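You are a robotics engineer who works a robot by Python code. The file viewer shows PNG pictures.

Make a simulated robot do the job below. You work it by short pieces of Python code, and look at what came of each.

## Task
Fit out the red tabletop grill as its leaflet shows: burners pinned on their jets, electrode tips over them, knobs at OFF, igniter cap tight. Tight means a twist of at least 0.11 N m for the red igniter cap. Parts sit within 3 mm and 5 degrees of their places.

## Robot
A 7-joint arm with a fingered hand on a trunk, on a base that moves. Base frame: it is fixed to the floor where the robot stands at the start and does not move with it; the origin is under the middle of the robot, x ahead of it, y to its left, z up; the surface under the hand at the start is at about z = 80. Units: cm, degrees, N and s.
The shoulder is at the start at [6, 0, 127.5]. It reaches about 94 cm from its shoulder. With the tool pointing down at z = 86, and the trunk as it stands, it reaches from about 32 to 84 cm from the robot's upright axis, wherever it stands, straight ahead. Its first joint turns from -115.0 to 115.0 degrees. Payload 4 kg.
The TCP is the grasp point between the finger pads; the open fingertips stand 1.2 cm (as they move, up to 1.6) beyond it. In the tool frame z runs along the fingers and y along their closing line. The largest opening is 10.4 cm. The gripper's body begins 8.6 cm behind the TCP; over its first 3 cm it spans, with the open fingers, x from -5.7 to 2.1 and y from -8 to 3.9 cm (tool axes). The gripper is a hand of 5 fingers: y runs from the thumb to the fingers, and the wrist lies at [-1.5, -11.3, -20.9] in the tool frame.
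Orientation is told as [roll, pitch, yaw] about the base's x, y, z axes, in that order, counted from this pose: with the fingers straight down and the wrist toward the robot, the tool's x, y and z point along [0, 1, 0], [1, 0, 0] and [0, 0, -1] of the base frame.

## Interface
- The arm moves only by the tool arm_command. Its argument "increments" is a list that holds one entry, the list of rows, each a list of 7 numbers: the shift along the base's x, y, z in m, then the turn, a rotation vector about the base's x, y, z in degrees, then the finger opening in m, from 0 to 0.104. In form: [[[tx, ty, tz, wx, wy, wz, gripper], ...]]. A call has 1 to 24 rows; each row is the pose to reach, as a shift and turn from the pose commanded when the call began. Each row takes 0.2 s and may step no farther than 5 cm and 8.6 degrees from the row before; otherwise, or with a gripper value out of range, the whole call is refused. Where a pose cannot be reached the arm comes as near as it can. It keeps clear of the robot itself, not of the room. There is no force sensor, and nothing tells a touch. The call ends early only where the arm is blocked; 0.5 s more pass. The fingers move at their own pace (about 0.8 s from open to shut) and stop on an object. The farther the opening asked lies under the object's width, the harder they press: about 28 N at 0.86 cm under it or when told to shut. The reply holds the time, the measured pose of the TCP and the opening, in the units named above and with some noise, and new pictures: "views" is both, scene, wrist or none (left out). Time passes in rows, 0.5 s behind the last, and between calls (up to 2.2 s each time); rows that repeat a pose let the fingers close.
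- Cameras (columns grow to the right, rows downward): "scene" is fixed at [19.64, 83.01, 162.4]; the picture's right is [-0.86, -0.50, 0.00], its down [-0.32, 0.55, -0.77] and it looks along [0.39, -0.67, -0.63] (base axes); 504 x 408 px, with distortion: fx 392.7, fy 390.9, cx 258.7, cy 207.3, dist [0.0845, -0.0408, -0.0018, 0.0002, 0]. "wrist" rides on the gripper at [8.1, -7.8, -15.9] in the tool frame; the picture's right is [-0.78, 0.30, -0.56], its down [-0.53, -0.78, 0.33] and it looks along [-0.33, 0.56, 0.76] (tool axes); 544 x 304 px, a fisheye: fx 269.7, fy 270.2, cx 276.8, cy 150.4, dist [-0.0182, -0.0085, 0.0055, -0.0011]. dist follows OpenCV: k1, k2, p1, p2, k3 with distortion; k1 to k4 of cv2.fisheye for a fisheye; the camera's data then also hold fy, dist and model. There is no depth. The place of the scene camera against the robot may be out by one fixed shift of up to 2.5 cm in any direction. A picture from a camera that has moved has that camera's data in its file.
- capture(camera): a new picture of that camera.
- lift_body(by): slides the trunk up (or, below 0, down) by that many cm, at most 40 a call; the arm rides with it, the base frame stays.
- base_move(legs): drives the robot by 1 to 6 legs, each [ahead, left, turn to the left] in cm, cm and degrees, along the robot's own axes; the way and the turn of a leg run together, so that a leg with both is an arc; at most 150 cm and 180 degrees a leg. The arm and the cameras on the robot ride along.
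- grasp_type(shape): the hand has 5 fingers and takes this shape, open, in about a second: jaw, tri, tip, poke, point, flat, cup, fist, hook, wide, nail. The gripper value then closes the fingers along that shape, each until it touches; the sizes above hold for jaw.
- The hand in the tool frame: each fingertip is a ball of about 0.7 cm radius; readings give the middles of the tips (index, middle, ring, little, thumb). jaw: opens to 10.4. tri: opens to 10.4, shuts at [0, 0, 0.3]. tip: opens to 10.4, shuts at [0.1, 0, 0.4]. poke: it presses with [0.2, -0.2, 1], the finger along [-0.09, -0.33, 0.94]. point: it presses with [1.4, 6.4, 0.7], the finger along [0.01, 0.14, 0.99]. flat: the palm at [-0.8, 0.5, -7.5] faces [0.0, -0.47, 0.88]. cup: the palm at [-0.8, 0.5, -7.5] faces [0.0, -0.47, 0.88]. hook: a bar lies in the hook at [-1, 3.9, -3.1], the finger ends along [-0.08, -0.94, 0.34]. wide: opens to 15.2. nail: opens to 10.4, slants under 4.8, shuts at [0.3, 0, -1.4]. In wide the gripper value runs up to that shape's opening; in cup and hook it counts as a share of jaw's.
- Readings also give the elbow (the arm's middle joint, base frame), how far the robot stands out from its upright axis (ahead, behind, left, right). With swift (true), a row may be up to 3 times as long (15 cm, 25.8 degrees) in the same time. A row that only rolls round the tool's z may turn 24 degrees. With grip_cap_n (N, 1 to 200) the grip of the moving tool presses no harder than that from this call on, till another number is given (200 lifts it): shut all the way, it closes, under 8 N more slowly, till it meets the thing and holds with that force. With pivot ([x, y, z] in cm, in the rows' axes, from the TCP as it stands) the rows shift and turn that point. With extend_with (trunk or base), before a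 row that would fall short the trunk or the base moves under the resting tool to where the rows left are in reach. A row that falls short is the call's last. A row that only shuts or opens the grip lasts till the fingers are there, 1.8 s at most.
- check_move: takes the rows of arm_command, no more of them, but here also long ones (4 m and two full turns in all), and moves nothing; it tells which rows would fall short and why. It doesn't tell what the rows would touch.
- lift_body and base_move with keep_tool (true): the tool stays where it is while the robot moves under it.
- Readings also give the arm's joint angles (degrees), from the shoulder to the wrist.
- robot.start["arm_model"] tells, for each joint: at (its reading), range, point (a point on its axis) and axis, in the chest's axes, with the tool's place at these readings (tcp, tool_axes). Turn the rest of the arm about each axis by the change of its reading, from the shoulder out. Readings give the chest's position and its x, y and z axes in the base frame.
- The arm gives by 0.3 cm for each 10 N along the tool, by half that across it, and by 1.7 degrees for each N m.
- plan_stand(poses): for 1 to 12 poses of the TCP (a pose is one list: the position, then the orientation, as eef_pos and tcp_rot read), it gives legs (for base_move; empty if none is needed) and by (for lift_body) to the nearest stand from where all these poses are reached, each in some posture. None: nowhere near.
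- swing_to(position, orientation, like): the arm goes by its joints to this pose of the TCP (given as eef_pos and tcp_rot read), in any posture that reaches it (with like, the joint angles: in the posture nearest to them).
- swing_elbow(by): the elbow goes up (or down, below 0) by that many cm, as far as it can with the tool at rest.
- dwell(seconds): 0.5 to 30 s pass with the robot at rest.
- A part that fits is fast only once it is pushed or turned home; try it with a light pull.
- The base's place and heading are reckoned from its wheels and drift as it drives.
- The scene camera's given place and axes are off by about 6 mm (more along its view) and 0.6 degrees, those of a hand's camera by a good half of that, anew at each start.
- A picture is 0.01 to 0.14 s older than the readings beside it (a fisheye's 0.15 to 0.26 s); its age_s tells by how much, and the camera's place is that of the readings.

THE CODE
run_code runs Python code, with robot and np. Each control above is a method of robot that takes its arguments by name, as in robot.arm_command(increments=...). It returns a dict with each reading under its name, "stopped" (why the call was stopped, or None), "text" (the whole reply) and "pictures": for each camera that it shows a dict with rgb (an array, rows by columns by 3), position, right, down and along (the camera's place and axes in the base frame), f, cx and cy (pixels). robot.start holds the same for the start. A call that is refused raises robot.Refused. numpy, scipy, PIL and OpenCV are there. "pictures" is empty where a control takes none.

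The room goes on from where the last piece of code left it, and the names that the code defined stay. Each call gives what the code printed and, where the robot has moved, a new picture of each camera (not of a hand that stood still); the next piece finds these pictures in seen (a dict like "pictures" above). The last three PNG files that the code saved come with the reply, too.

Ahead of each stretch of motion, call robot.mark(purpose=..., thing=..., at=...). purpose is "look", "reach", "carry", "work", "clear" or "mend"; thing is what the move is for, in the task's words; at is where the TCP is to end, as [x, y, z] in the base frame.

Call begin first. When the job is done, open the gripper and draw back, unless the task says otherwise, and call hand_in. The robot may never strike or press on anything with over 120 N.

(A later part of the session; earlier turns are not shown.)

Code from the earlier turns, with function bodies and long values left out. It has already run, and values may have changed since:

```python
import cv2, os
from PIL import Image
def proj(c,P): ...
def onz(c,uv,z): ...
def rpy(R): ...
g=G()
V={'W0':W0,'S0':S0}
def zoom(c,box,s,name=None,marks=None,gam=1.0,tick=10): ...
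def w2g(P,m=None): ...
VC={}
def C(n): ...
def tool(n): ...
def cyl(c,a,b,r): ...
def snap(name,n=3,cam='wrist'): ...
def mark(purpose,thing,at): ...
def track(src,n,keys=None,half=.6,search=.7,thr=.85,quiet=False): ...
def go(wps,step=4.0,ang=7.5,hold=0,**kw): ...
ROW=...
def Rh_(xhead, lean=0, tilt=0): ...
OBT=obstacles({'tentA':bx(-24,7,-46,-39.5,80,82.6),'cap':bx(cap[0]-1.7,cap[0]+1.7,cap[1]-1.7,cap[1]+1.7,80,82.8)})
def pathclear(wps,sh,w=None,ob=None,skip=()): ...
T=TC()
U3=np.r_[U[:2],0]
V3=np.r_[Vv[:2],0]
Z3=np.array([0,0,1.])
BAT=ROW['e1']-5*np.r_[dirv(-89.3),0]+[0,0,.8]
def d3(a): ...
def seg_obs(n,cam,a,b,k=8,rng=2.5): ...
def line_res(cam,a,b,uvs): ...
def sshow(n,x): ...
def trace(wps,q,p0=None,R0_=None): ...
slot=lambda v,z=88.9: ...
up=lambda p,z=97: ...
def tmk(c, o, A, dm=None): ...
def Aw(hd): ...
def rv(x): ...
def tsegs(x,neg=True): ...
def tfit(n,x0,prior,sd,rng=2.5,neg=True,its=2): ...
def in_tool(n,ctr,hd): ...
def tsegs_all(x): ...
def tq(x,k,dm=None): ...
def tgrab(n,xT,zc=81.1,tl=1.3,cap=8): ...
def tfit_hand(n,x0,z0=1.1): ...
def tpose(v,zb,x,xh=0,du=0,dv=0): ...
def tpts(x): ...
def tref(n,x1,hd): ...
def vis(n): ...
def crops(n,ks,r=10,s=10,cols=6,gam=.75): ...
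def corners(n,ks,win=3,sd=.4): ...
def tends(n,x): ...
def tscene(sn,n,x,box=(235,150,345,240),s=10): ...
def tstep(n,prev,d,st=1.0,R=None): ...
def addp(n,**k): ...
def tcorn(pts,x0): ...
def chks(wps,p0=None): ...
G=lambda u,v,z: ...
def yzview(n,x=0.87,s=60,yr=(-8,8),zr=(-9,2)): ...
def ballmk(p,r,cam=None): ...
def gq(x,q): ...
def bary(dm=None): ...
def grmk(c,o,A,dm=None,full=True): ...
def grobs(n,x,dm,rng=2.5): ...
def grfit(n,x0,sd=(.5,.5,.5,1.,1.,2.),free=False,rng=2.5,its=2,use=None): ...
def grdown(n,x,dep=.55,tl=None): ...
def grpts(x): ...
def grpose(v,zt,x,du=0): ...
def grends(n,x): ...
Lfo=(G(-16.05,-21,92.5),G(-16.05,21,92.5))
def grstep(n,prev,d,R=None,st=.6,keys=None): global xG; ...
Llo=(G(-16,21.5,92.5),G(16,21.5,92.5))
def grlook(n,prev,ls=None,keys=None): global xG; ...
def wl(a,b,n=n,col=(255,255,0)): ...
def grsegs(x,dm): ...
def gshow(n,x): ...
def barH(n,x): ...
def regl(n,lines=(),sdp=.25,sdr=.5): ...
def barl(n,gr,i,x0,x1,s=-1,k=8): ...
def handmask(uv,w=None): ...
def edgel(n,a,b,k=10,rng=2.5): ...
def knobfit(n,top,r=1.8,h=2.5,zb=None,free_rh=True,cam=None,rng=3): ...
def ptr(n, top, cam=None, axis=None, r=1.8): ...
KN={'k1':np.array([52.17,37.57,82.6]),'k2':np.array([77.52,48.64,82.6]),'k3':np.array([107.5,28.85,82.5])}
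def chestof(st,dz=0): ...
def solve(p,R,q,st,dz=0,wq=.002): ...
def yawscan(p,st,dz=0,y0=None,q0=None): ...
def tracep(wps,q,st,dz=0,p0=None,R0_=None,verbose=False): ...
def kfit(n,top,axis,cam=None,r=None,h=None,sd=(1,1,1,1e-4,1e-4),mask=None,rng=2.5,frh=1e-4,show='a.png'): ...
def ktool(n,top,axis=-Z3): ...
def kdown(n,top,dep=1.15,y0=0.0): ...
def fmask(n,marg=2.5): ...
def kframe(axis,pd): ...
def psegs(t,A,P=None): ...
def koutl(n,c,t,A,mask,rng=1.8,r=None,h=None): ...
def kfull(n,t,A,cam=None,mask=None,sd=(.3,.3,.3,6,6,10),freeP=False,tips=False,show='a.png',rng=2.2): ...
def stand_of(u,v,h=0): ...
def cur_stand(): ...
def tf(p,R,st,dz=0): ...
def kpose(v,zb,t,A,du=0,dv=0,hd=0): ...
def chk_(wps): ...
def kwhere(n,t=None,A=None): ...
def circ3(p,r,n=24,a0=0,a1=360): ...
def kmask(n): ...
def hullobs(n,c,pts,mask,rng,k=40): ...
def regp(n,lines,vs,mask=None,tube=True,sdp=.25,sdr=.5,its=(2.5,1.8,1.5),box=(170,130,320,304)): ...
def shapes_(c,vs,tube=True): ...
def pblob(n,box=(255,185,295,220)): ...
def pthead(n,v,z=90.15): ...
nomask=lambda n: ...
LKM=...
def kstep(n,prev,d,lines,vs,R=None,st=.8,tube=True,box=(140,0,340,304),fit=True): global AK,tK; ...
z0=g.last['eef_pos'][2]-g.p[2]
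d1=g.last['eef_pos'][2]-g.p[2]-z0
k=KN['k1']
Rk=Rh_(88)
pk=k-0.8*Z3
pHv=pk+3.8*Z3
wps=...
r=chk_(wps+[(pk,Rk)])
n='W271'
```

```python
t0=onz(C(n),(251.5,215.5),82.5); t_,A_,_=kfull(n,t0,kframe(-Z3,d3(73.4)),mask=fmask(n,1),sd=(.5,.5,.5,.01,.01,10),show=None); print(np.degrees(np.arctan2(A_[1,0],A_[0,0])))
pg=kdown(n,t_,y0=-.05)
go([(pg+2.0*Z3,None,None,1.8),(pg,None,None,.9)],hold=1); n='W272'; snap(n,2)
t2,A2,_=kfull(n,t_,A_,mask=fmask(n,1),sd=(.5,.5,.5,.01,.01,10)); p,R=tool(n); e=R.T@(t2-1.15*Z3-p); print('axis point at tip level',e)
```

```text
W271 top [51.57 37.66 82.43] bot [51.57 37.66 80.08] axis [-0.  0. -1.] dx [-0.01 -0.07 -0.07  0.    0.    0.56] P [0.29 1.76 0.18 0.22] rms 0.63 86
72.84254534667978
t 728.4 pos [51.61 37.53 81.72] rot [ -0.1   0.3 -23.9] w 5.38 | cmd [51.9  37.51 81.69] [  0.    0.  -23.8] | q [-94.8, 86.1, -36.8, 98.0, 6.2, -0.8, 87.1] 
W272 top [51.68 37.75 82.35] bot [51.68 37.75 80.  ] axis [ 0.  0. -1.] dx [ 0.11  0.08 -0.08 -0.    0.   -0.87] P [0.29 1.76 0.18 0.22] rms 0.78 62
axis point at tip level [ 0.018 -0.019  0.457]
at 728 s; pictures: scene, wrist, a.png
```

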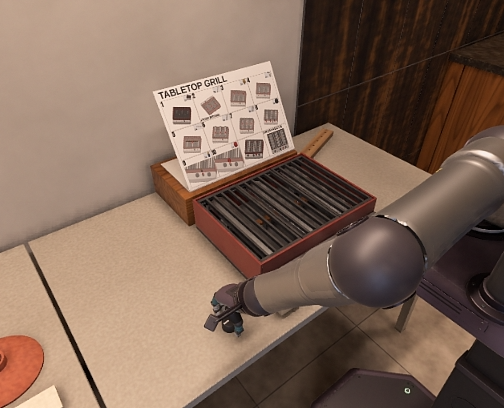

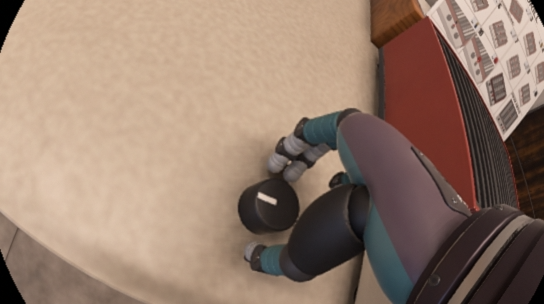

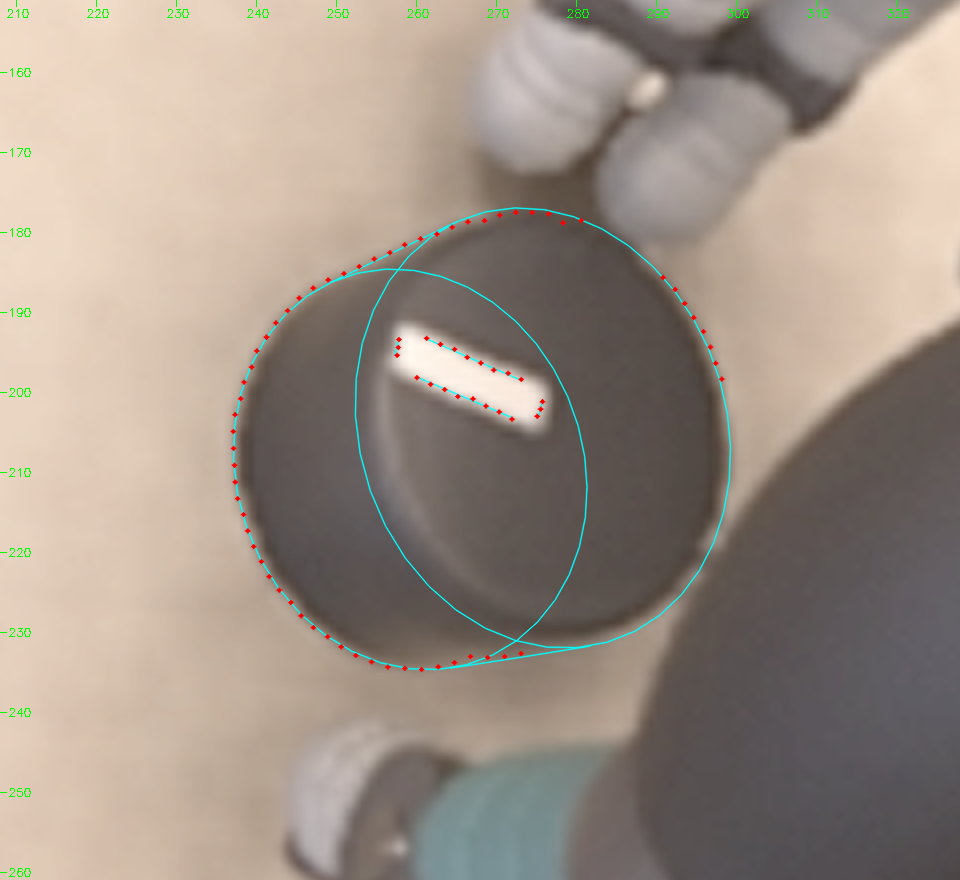

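```python
go([(g.p-0.08*Z3,None,0)],hold=3,grip_cap_n=15); ft=np.array(g.last['fingertips'])[[0,1,4]]; print(ft.tolist())
assert 4.2<ft[0,1]-ft[2,1]<4.95
n='W273'; snap(n,2); tK,AK,_=kfull(n,np.array([0.02,-.05,-.8]),R.T@A2,cam=T,mask=fmask(n,.5),tips=True,show=None)
pw,Rw=kpose(13.98,92.3,tK,AK); pc=pw+np.array([-.25,-.33,0]); print(w2g(pc),rpy(Rw))
mark('carry','knob',G(-20.67,14,89))
wps=[(g.p+1.5*Z3,g.R,None,1.2),(g.p+8*Z3-.5*V3,Rh_(72),None,3.5),(G(-19.8,27,95),Rh_(42),None,4),(G(-20.7,18,96),Rh_(8),None,4),(pc+1.0*Z3,Rw,None,3),(pc,Rw,None,1.3)]
pathclear(wps,'tri',3.2,skip=('table',)); r=chk_(wps); print(r); assert 'every' in r
go(wps,ang=8.3,hold=1); n='W274'; snap(n,3); print(np.array(g.last['fingertips'])[[0,1,4]].tolist())
tK,AK,_=kfull(n,tK,AK,cam=T,mask=fmask(n,.5),tips=True); VC[n]=VC['W267'].copy(); vis(n)
zoom(V[n],(140,0,340,304),4,'b.png',gam=.7,marks=[cv2.convexHull(p_.astype(np.float32))[:,0] for p_ in shapes_(C(n),[13.98]).values()]+[(proj(C(n),np.linspace(*L_,100)),(255,255,0)) for L_ in(Lfo,Llo)]);
```

```text
t 730.1 pos [51.79 37.52 81.49] rot [ -0.1   0.3 -23.9] w 3.05 | cmd [51.9  37.51 81.61] [  0.    0.  -23.8] | q [-94.8, 86.2, -36.8, 98.0, 6.3, -0.8, 87.2] 
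[[0.86, 2.09, 0.39], [-0.91, 2.12, 0.49], [-0.03, -2.39, 0.32]]
W273 top [-0.05  0.03 -0.94] bot [-0.03 -0.01  1.41] axis [ 0.01  -0.018  1.   ] dx [-0.06  0.05 -0.14  1.17  0.59 -1.6 ] P [0.29 1.76 0.18 0.22] rms 0.48 33
[-20.739  13.588  93.711] [  -0.57    -1.006 -120.867]
min clear 2.67 ('index', 'front') row 16 of 31
every row is in reach
t 734.3 pos [42.5  20.89 93.54] rot [  -0.6   -1.  -120.8] w 3.06 | cmd [42.69 20.96 93.71] [  -0.6   -1.  -120.9] | q [-82.6, 70.2, -45.3, 107.8, 29.9, 53.3, 121.2] 
[[0.86, 2.09, 0.39], [-0.91, 2.2, 0.47], [-0.03, -2.39, 0.32]]
W274 top [-0.05 -0.   -0.97] bot [-0.03  0.    1.38] axis [0.008 0.003 1.   ] dx [-0.   -0.01 -0.04 -1.13 -0.28  1.13] P [0.29 1.76 0.18 0.22] rms 0.59 32
sockL [152.7 156.7]; stemL [242.4 215.3]; fLl [112.1 193.1]; fLr [125.8 159.7]; rLr [ 2.2 90.9]; padM [44.6 10.3]; sockM [198.2  61.4]; stemM [270.5  94.9]; fMl [168.5  75.4]; rMl [60.3 20.6]; fMr [180.1  56.1]; rMr [77.2  4.5]; sockR [229.6   8.2]; stemR [287.2  28.6]; fRl [210.2  11. ]; fRr [217.7   0.8]; pegL [59.  54.3]; rimFL [181.1 293.2]; panBL [165.4 285. ]; panFR [304.6  23.3]; tube [290.   47.5]; gFL0 [153.9 270. ]; gFL1 [162.3 238.7]; gFL2 [197.2 133.4]; gFL3 [205.8 111.4]; gFM0 [208.7 104.2]; gFM1 [216.5  85.6]; gFM2 [240.4  32.8]; gFM3 [245.4  22.6]; gFR0 [247.1  19.2]; gFR1 [251.4  10.5];
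at 734 s; pictures: scene, wrist, a.png, b.png
```

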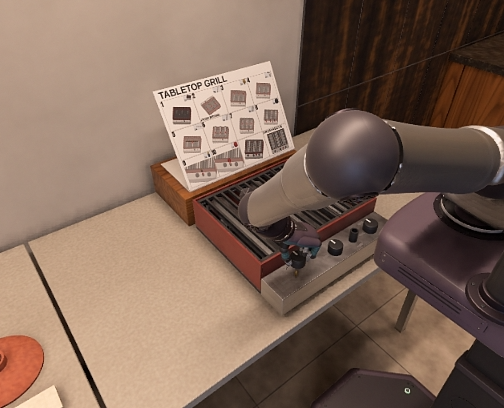

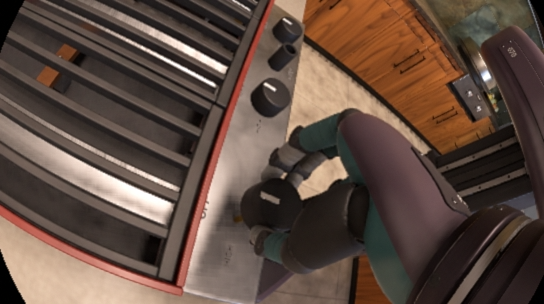

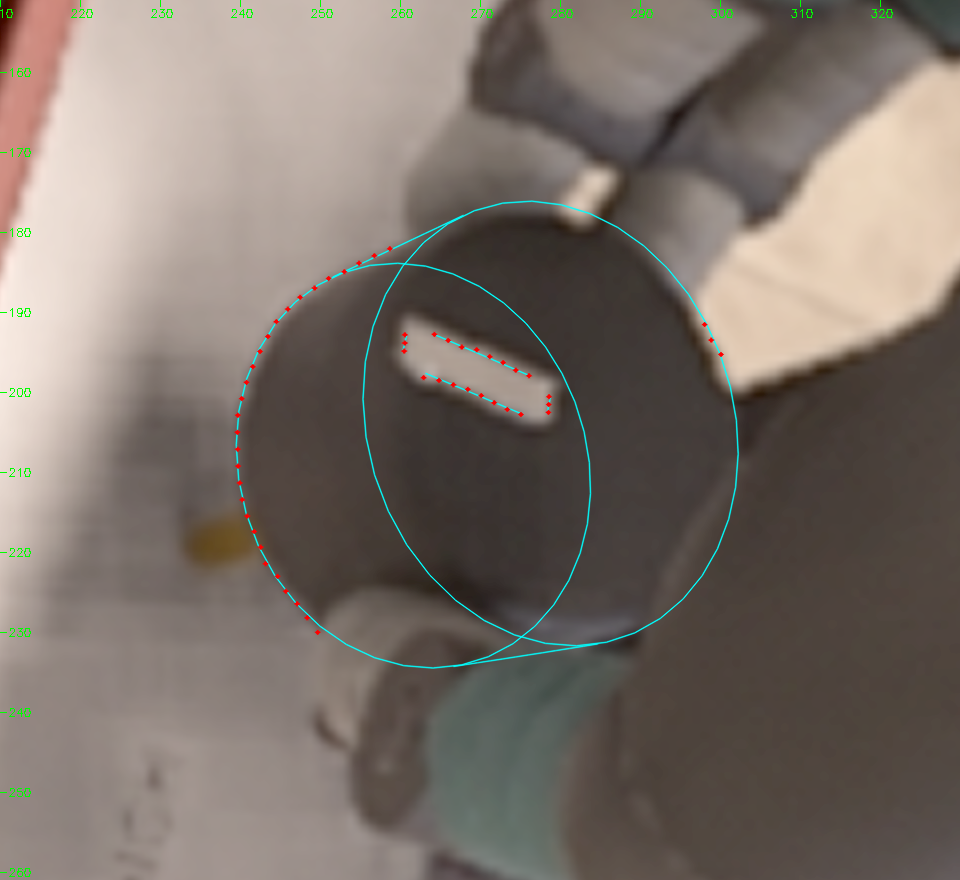

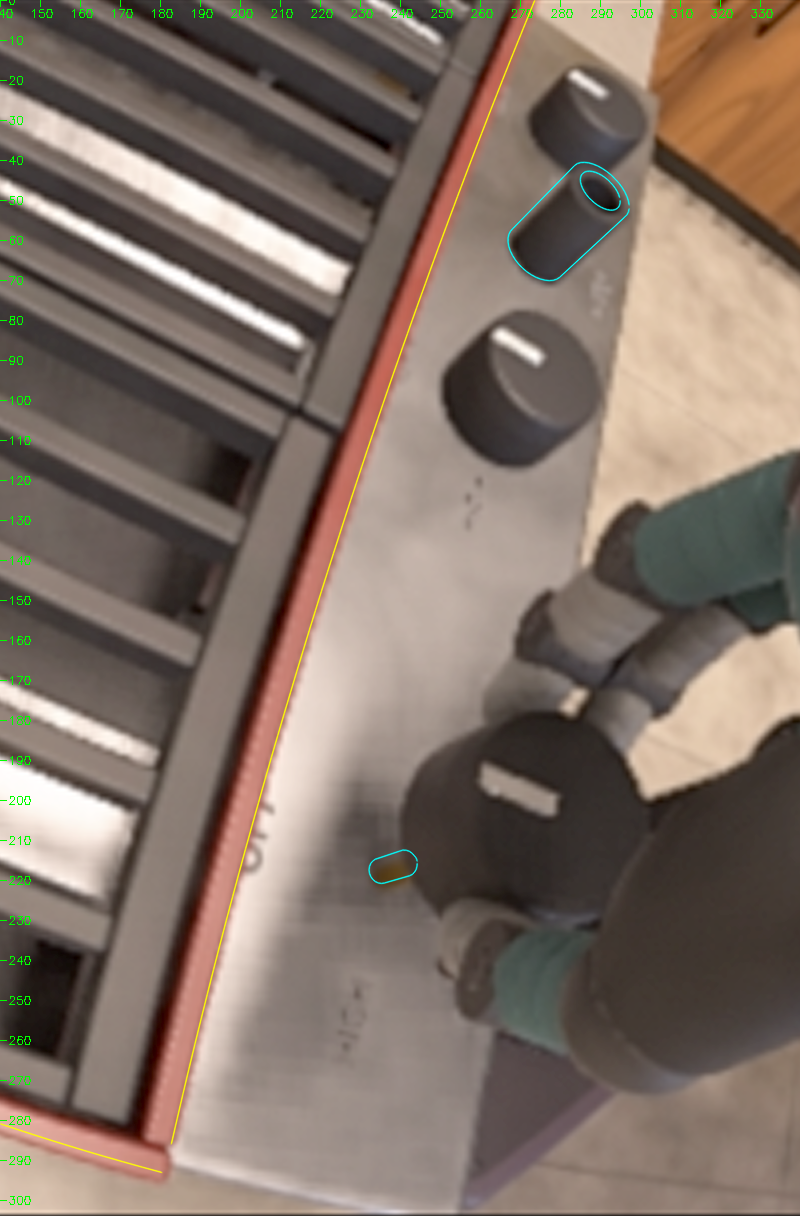

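```python
LKL=[(G(-15.3,21.5,92.5),G(-3,21.5,92.5),10),(G(-16.05,20.5,92.5),G(-16.05,-12,92.5),24),(G(-24.33,20.5,87.58),G(-24.33,-12,87.58),24)]
addp(n,rimFL=(182,295.2,.8),tube=(290.3,48.2,.8))
regp(n,LKL,[13.98],its=(1.8,1.5,1.5),box=(140,0,340,304)); b,tl,hd=kwhere(n)
shutil=__import__('shutil'); shutil.copy('b.png','c.png')
def kstep(n,prev,d,lines,vs,R=None,st=.8,tube=True,box=(140,0,340,304),fit=True):
    global tK,AK
    if d is not None: go([(g.p+d*np.array([1,1,.3]),R,None,st),(g.p+d,R,None,st)],hold=1)
    snap(n,2); VC[n]=VC[prev].copy(); print(np.array(g.last['fingertips'])[[0,1,4]].tolist())
    if fit: tK,AK,_=kfull(n,tK,AK,cam=T,mask=fmask(n,.5),tips=True,sd=(.1,.1,.15,2,2,4))
    track(prev,n,['rimFR','rimFL','tube','panFR'],thr=.8)
    regp(n,lines,vs,tube=tube,box=box,its=(2.2,1.8,1.5)); return kwhere(n)
```

```text
W274 reg [-0.19 -0.35 -0.41 -0.56 -0.29  0.14] [[0.1, 0.1], [-0.1, 0.5]] [(9, -0.3, 0.5), (22, 0.0, 0.3), (10, 0.4, 0.3), (11, 0.2, 0.3), (29, 0.0, 0.3), (35, -0.1, 0.2)] offs [-0.27 -0.13 -0.11] [-0.45  0.19  0.2 ]
bottom [-20.58  13.8   92.44] axis-down leans to u,v [-0.3 -0.6] pointer -1.3
at 734 s; pictures: b.png, c.png
```

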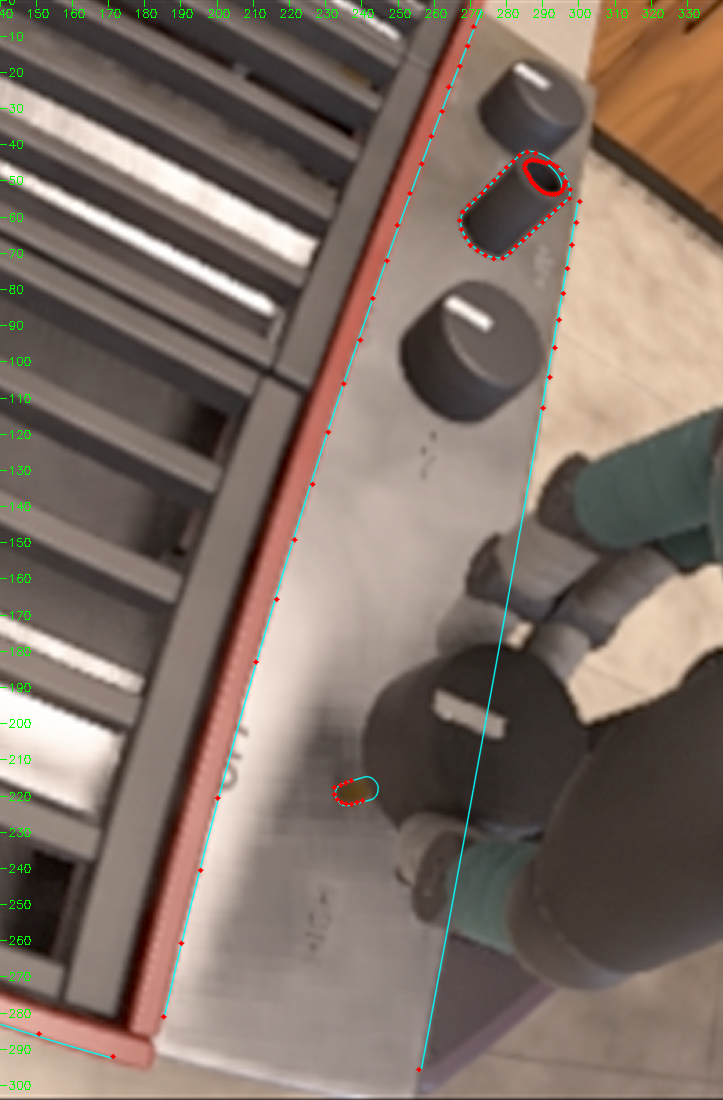

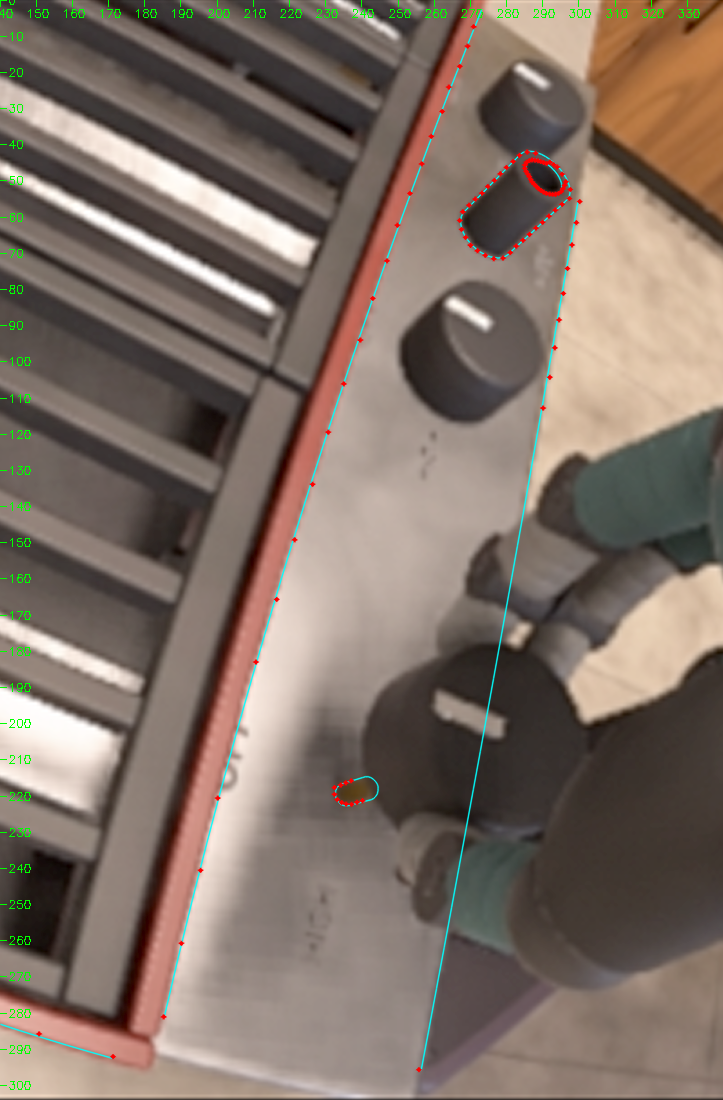

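```python
b,tl,hd=kstep('W275','W274',-0.08*U3+0.17*V3-3.0*Z3,LKL,[],R=rv(.4*U3+1.0*Z3)@g.R,st=1.1)
```

```text
t 735.6 pos [42.53 21.2  90.65] rot [  -0.7   -0.7 -119.9] w 3.06 | cmd [42.68 21.15 90.71] [  -0.6   -0.6 -119.9] | q [-81.4, 73.7, -42.5, 105.8, 31.6, 50.5, 121.4] 
[[0.86, 2.09, 0.39], [-0.91, 2.2, 0.47], [-0.03, -2.39, 0.32]]
W275 top [-0.05  0.01 -0.97] bot [-0.03 -0.02  1.38] axis [ 0.009 -0.011  1.   ] dx [ 0.   -0.01  0.    0.77  0.15 -0.73] P [0.29 1.76 0.18 0.22] rms 0.57 33
tracked {'tube': 0.99}
W275 reg [-0.35 -0.05 -0.23 -0.21 -0.16  0.09] [[0.0, 0.6]] [(5, -0.0, 0.1), (14, 0.0, 0.2), (9, 0.1, 0.2), (33, -0.1, 0.4), (34, 0.1, 0.3)] offs [-0.21 -0.14  0.12] [-0.19 -0.    0.11]
bottom [-20.72  13.98  89.22] axis-down leans to u,v [-0.2  0.2] pointer 0.5
at 736 s; pictures: scene, wrist, a.png, b.png
```

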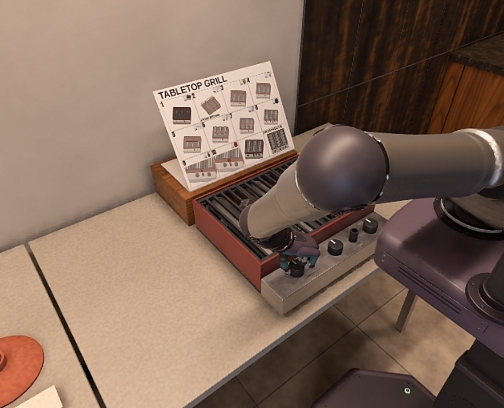

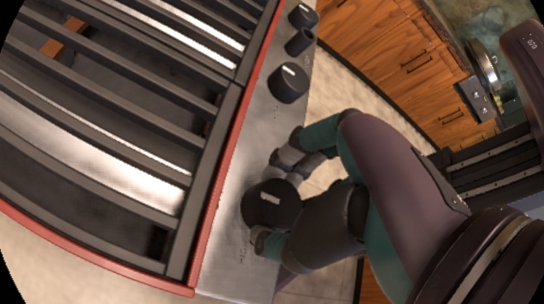

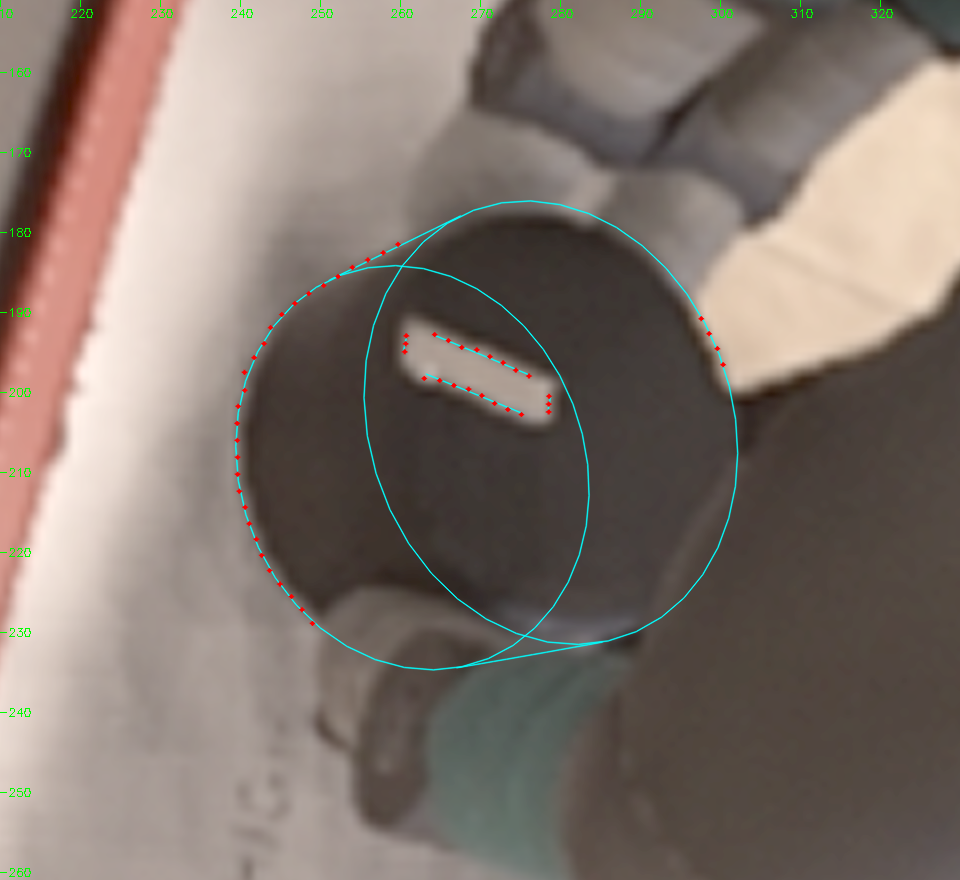

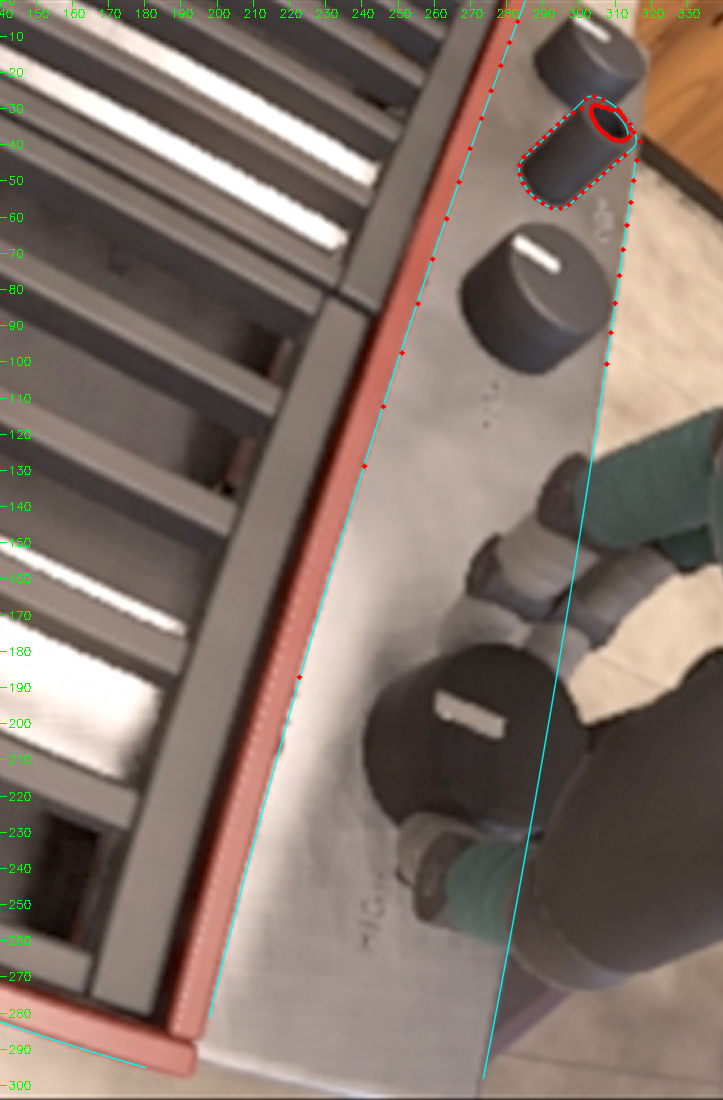

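```python
n='W275'
zoom(V[n],(170,264,220,304),14,'c.png',gam=.7,tick=5);
c=C(n); L1=(G(-16.05,20.5,92.5),G(-16.05,11,92.5)); u=seg_obs(n,c,*L1,10,4); print(line_res(c,*L1,u).round(1))
def regp2(n,lines,vs,**kw):
    regp(n,lines,vs,its=(3.2,),**kw); regp(n,lines,vs,its=(2,1.5),**kw)
regp2(n,LKL,[],box=(140,0,340,304)); b,tl,hd=kwhere(n)
```

```text
[-0.2 -0.5 -0.2  0.   0.3  0.3 -0.3  0.   0.4  0.3]
W275 reg [-0.32 -0.04 -0.17 -0.17 -0.1  -0.23] [[0.2, 0.7]] [(8, 0.0, 0.1), (9, 0.3, 1.8), (9, 0.1, 0.1), (35, -0.2, 0.5), (35, 0.2, 0.6)] offs [-0.12 -0.13  0.12] [-0.34 -0.16 -0.12]
W275 reg [-0.27 -0.06 -0.19 -0.21 -0.21 -0.17] [[0.1, 0.6]] [(7, -0.0, 0.1), (13, 0.1, 0.3), (9, 0.1, 0.1), (34, -0.2, 0.4), (33, 0.1, 0.3)] offs [-0.12 -0.13  0.1 ] [-0.35 -0.04 -0.1 ]
bottom [-20.8   13.94  89.24] axis-down leans to u,v [-0.3  0.3] pointer 0.7
at 736 s; pictures: c.png, b.png
```

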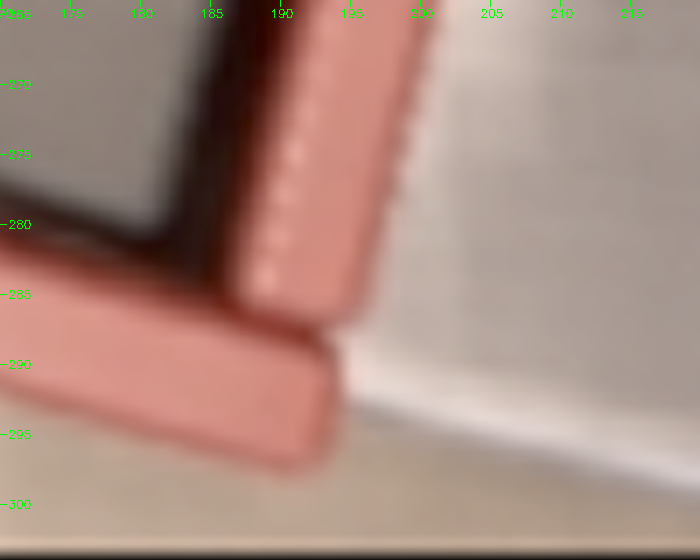

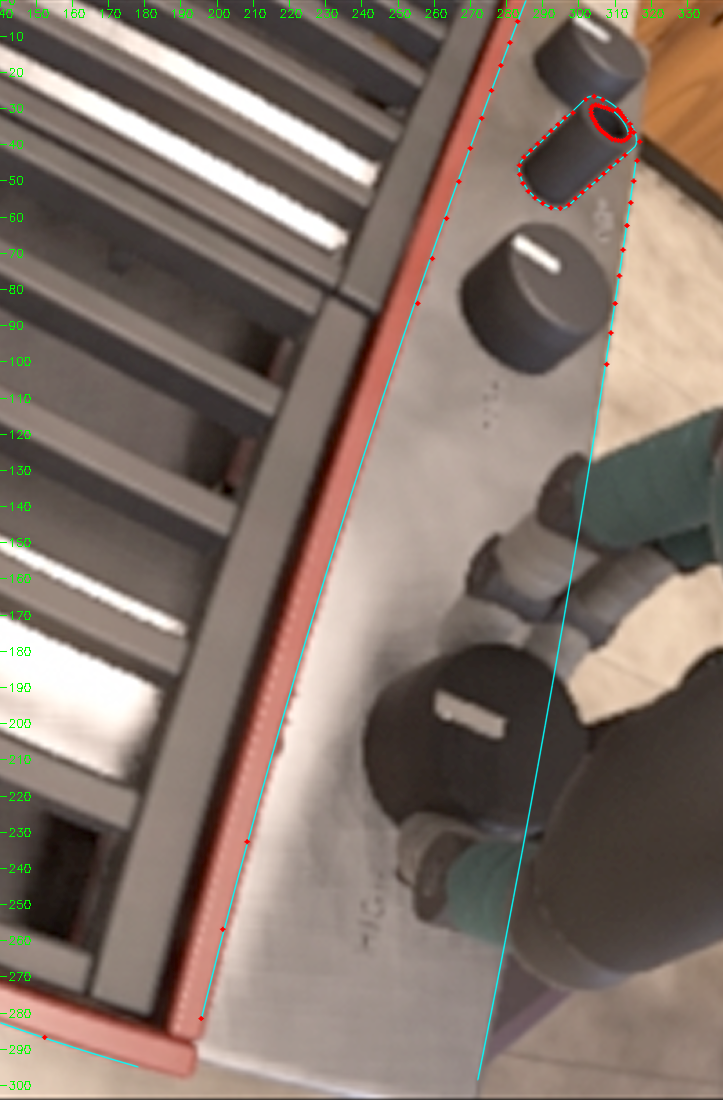

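```python
VC[n]=np.array([-0.35,-0.05,-0.23,-0.21,-0.16,0.09])
mark('work','knob',g.p-1.65*Z3)
z0=g.last['eef_pos'][2]-g.p[2]
go([(g.p+.04*U3-0.9*Z3,None,None,.3)],hold=0); d1=g.last['eef_pos'][2]-g.p[2]-z0; snap('W276',1); print('deficit',round(d1,2),pblob('W275'),pblob('W276'))
if d1<.13 and abs(pblob('W276')[0]-pblob('W275')[0])<1.5:
    go([(g.p-0.8*Z3,None,None,.3),(g.p-1.4*Z3,None,None,.3)],hold=1,grip_cap_n=22); print('deficit',g.last['eef_pos'][2]-g.p[2]-z0)
    b,tl,hd=kstep('W277','W275',None,LKL,[],fit=True); pthead('W277',13.98)
```

```text
t 736.9 pos [42.57 20.99 89.83] rot [  -0.7   -0.7 -119.9] w 3.05 | cmd [42.72 21.13 89.81] [  -0.6   -0.6 -119.9] | q [-80.8, 74.9, -41.8, 105.0, 32.0, 50.0, 121.6] 
deficit 0.08 (np.float64(269.58), np.float64(197.7), np.float64(23.8)) (np.float64(269.97), np.float64(197.97), np.float64(23.5))
t 738.5 pos [42.69 20.97 89.01] rot [  -0.6   -0.8 -119.9] w 3.03 | cmd [42.72 21.13 88.41] [  -0.6   -0.6 -119.9] | q [-80.4, 76.1, -41.2, 104.2, 32.3, 49.5, 122.0] 
deficit 0.6600000000000108
[[0.86, 2.09, 0.39], [-0.92, 2.21, 0.29], [-0.07, -2.32, 0.17]]
W277 top [-0.14  0.06 -1.05] bot [-0.07  0.02  1.3 ] axis [ 0.029 -0.016  0.999] dx [-0.07  0.04 -0.07  0.1   1.21 -0.75] P [0.29 1.76 0.18 0.22] rms 0.79 31
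tracked {'tube': 0.98}
W277 reg [-0.17 -0.06  0.05 -0.26 -0.64 -0.44] [[0.0, 0.6]] [(7, 0.1, 0.3), (8, 0.4, 1.2), (10, 0.2, 0.4), (33, -0.1, 0.4), (34, 0.2, 0.2)] offs [-0.01 -0.12 -0.6 ] [-0.38  0.34 -0.41]
bottom [-20.9   13.86  87.71] axis-down leans to u,v [1.2 0.7] pointer 1.7
W277 shift [ 0.02 -0.21] pointer 1.7
at 739 s; pictures: scene, wrist, b.png, a.png
```

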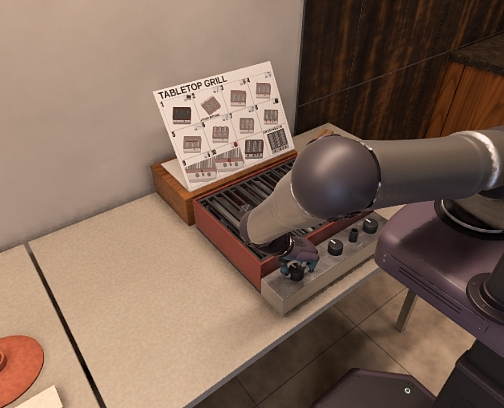

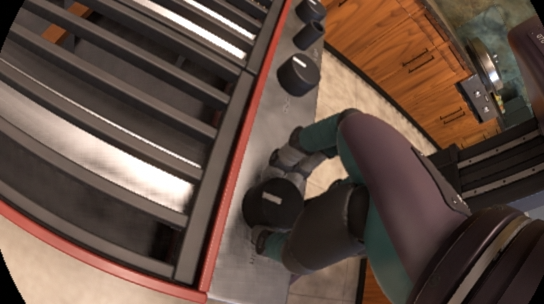

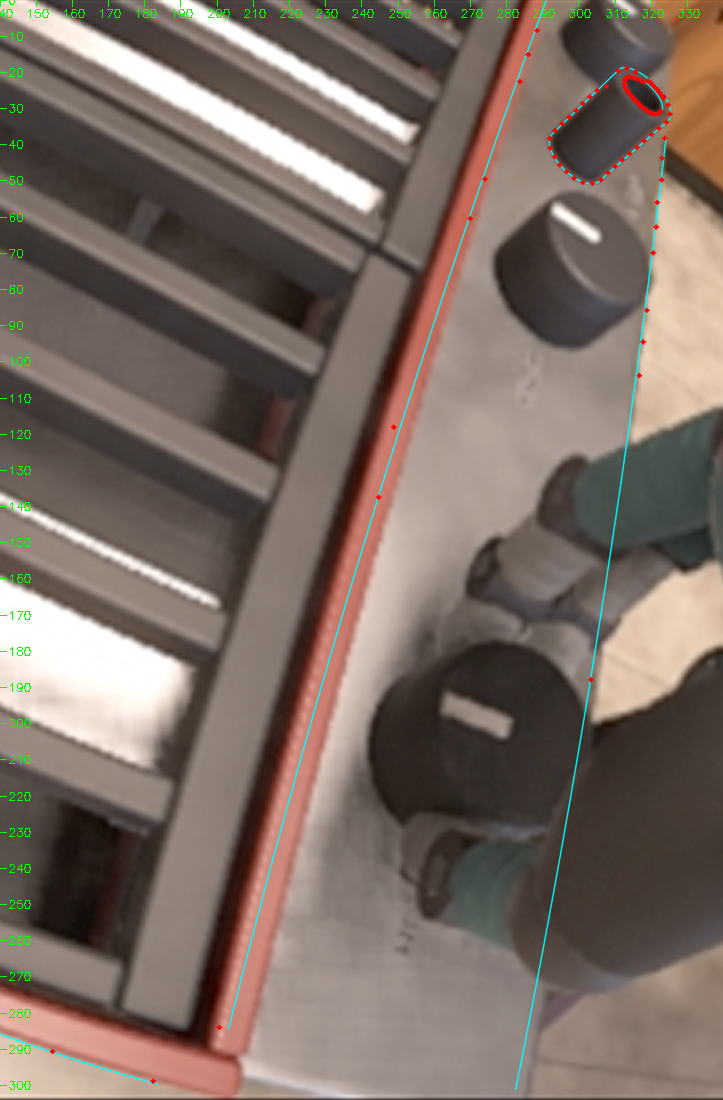

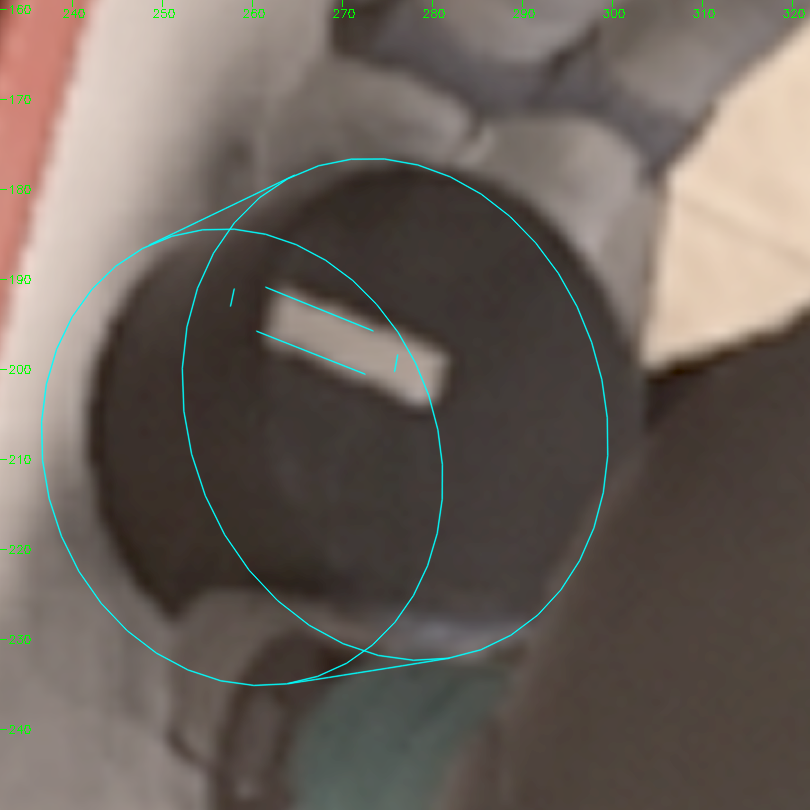

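```python
go([(np.r_[g.p[:2],89.42],None,None,.5)],hold=1); n='W278'; snap(n,2); VC[n]=VC['W275'].copy(); print(np.array(g.last['fingertips'])[[0,1,4]].tolist())
track('W277',n,['tube']); 
u=seg_obs(n,C(n),G(-16.05,20.5,92.5),G(-16.05,-8,92.5),20,4)
zoom(V[n],(180,264,230,304),14,'c.png',gam=.7,tick=5);
tK,AK,_=kfull(n,tK,AK,cam=T,mask=fmask(n,.5),tips=True,sd=(.1,.1,.15,2,2,4)); print(proj(C(n),G(-16.05,21.5,92.5)))
```

```text
t 739.6 pos [42.57 21.11 89.11] rot [  -0.7   -0.8 -119.9] w 2.91 | cmd [42.72 21.13 89.42] [  -0.6   -0.6 -119.9] | q [-80.6, 75.7, -41.3, 104.5, 32.2, 49.6, 121.8] 
[[0.86, 2.09, 0.39], [-0.83, 2.07, 0.39], [-0.07, -2.32, 0.17]]
tracked {'tube': 0.98}
W278 top [-0.09  0.04 -0.98] bot [-0.02  0.    1.37] axis [ 0.028 -0.017  0.999] dx [ 0.05 -0.02  0.07  0.08 -0.05 -0.33] P [0.29 1.76 0.18 0.22] rms 0.76 30
[205.61  303.827]
at 740 s; pictures: scene, wrist, c.png, a.png
```

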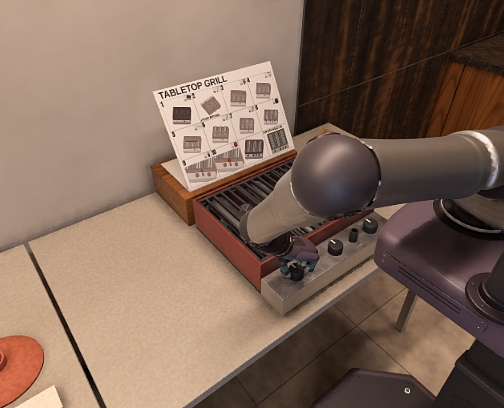

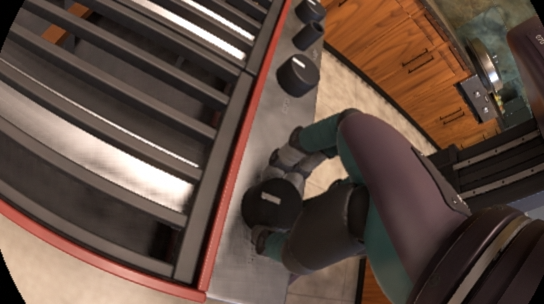

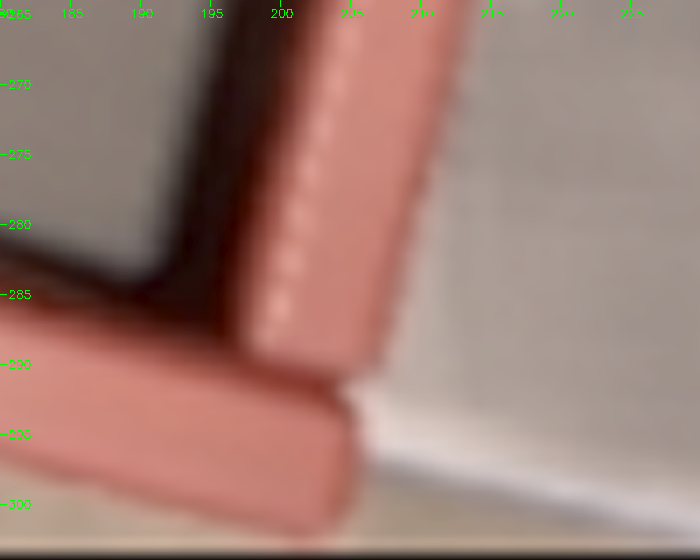

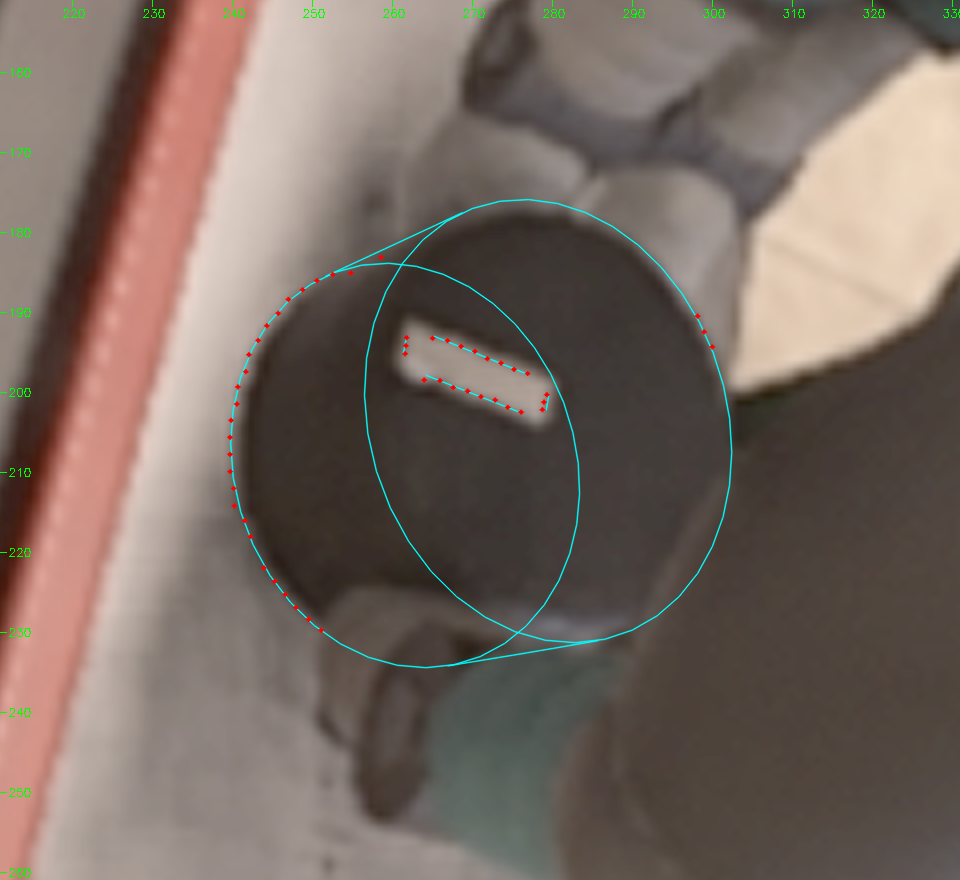

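```python
addp(n,rimFL=(204.6,303.6,.5)); regp(n,LKL,[],box=(140,0,340,304),its=(1.8,1.5)); kwhere(n); pthead(n,13.98)
print(BAT,ROW)
out=[]
for k_,c in V.items():
    if k_[0]!='W': continue
    cc=C(k_)
    for nm_,p in(('bat',np.array([68.5,-35.2,84.5])),('cap',np.array([55.21,-26.71,82]))):
        d=p-cc['position']
        if d@cc['along']<=0: continue
        u=proj(cc,p)
        if 20<u[0]<520 and 12<u[1]<292 and not handmask([u])[0] and np.linalg.norm(d)<32: out.append((nm_,round(np.linalg.norm(d)),k_,u.round().astype(int).tolist()))
out.sort(); print([o for o in out if o[0]=='bat'][:25]); print([o for o in out if o[0]=='cap'][:25])
```

```text
W278 reg [-0.39  0.11 -0.   -0.29 -0.06  0.13] [[-0.1, 0.6], [0.0, -0.2]] [(6, 0.1, 0.1), (18, 0.0, 0.2), (11, -0.1, 0.4), (32, -0.1, 0.4), (34, 0.1, 0.2)] offs [-0.23 -0.14  0.39] [-0.13 -0.11  0.06]
bottom [-20.66  13.96  87.66] axis-down leans to u,v [0.9 0.3] pointer 1.6
W278 shift [-0.08 -0.09] pointer 2.3
[ 68.539 -35.23   85.58 ] {'e1': array([ 68.6 , -40.23,  84.78]), 'e2': array([ 68.649, -44.23 ,  84.78 ]), 'e3': array([ 68.698, -48.229,  84.78 ]), 'p1': array([ 69.397, -52.939,  84.   ]), 'p2': array([ 69.23 , -56.936,  84.   ]), 'p3': array([ 69.062, -60.932,  84.   ])}
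[('bat', 17, 'W140', [170, 284]), ('bat', 17, 'W141', [170, 285]), ('bat', 18, 'W115', [201, 138]), ('bat', 19, 'W100', [25, 217]), ('bat', 19, 'W116', [246, 142]), ('bat', 19, 'W117', [246, 142]), ('bat', 19, 'W118', [224, 140]), ('bat', 20, 'W139', [163, 280]), ('bat', 20, 'W142', [166, 277]), ('bat', 21, 'W104', [28, 221]), ('bat', 23, 'W120', [301, 177]), ('bat', 23, 'W121', [302, 177]), ('bat', 23, 'W122', [302, 177]), ('bat', 25, 'W119', [274, 176]), ('bat', 25, 'W123', [270, 178]), ('bat', 25, 'W197', [146, 30]), ('bat', 30, 'W90', [243, 16]), ('bat', 30, 'W91', [243, 14]), ('bat', 30, 'W92', [246, 14]), ('bat', 30, 'W96', [238, 18]), ('bat', 30, 'W97', [241, 16]), ('bat', 31, 'W55', [514, 98]), ('bat', 31, 'W56', [515, 92]), ('bat', 31, 'W88', [231, 22]), ('bat', 31, 'W89', [241, 18])]
[('cap', 23, 'W6', [27, 221]), ('cap', 25, 'W4', [28, 225]), ('cap', 28, 'W39', [239, 74]), ('cap', 28, 'W40', [242, 76]), ('cap', 30, 'W120', [284, 32]), ('cap', 30, 'W121', [285, 32]), ('cap', 30, 'W122', [285, 32]), ('cap', 30, 'W210', [208, 81]), ('cap', 30, 'W65', [312, 191]), ('cap', 31, 'W38', [220, 91]), ('cap', 32, 'W119', [263, 36]), ('cap', 32, 'W123', [260, 39])]
at 740 s; pictures: b.png, a.png
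```

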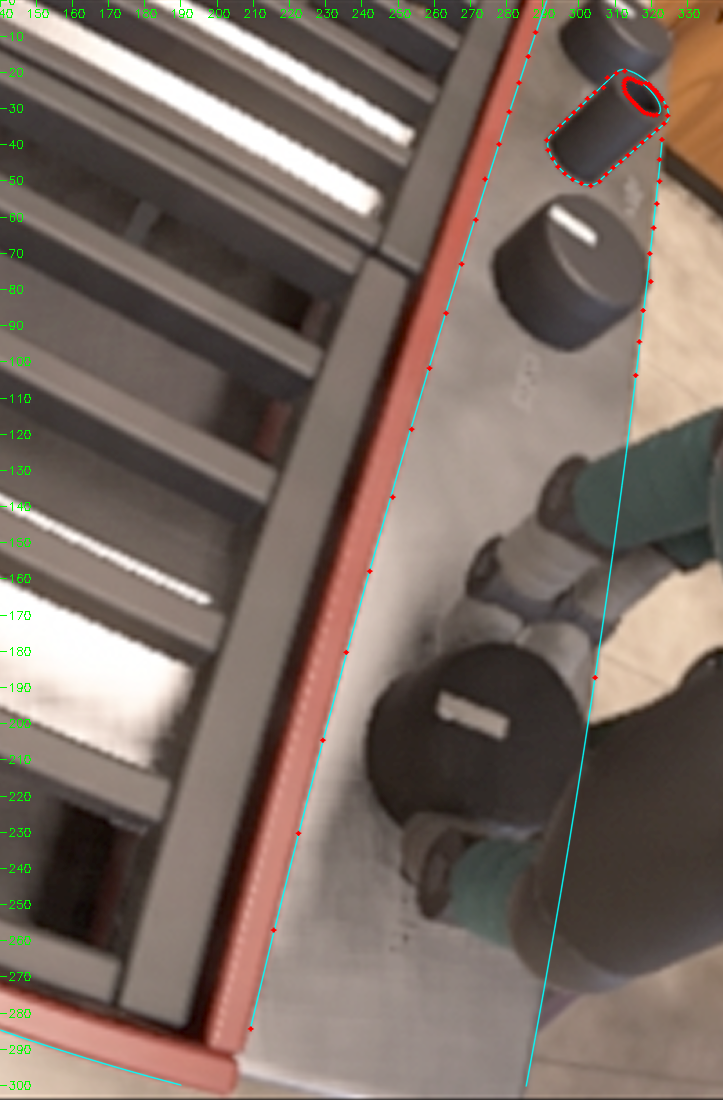

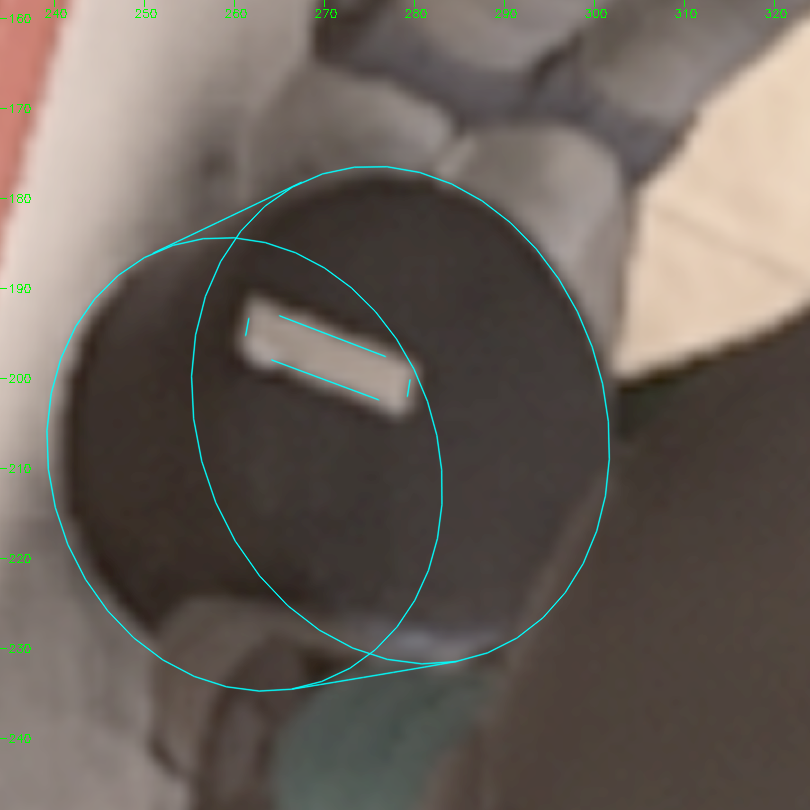

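```python
ims=[]
for k_,u in (('W115',(201,138)),('W140',(170,264)),('W197',(146,40)),('W39',(239,74)),('W120',(284,40)),('W210',(208,81))):
    im=zoom(V[k_],(u[0]-40,u[1]-40,u[0]+40,u[1]+40),5.5,gam=.75); cv2.putText(im,k_,(5,430),0,.6,(255,0,0),2); ims.append(im)
Image.fromarray(np.vstack([np.hstack(ims[:3]),np.hstack(ims[3:])])).save('a.png')
zoom(V['W197'],(0,0,544,304),2.5,'b.png',gam=.8,tick=50,marks=cyl(C('W197'),BAT,BAT-3.2*Z3,.7)); zoom(V['W210'],(0,0,544,304),2.5,'c.png',gam=.8,tick=50);
```

```text
at 740 s; pictures: a.png, b.png, c.png
```

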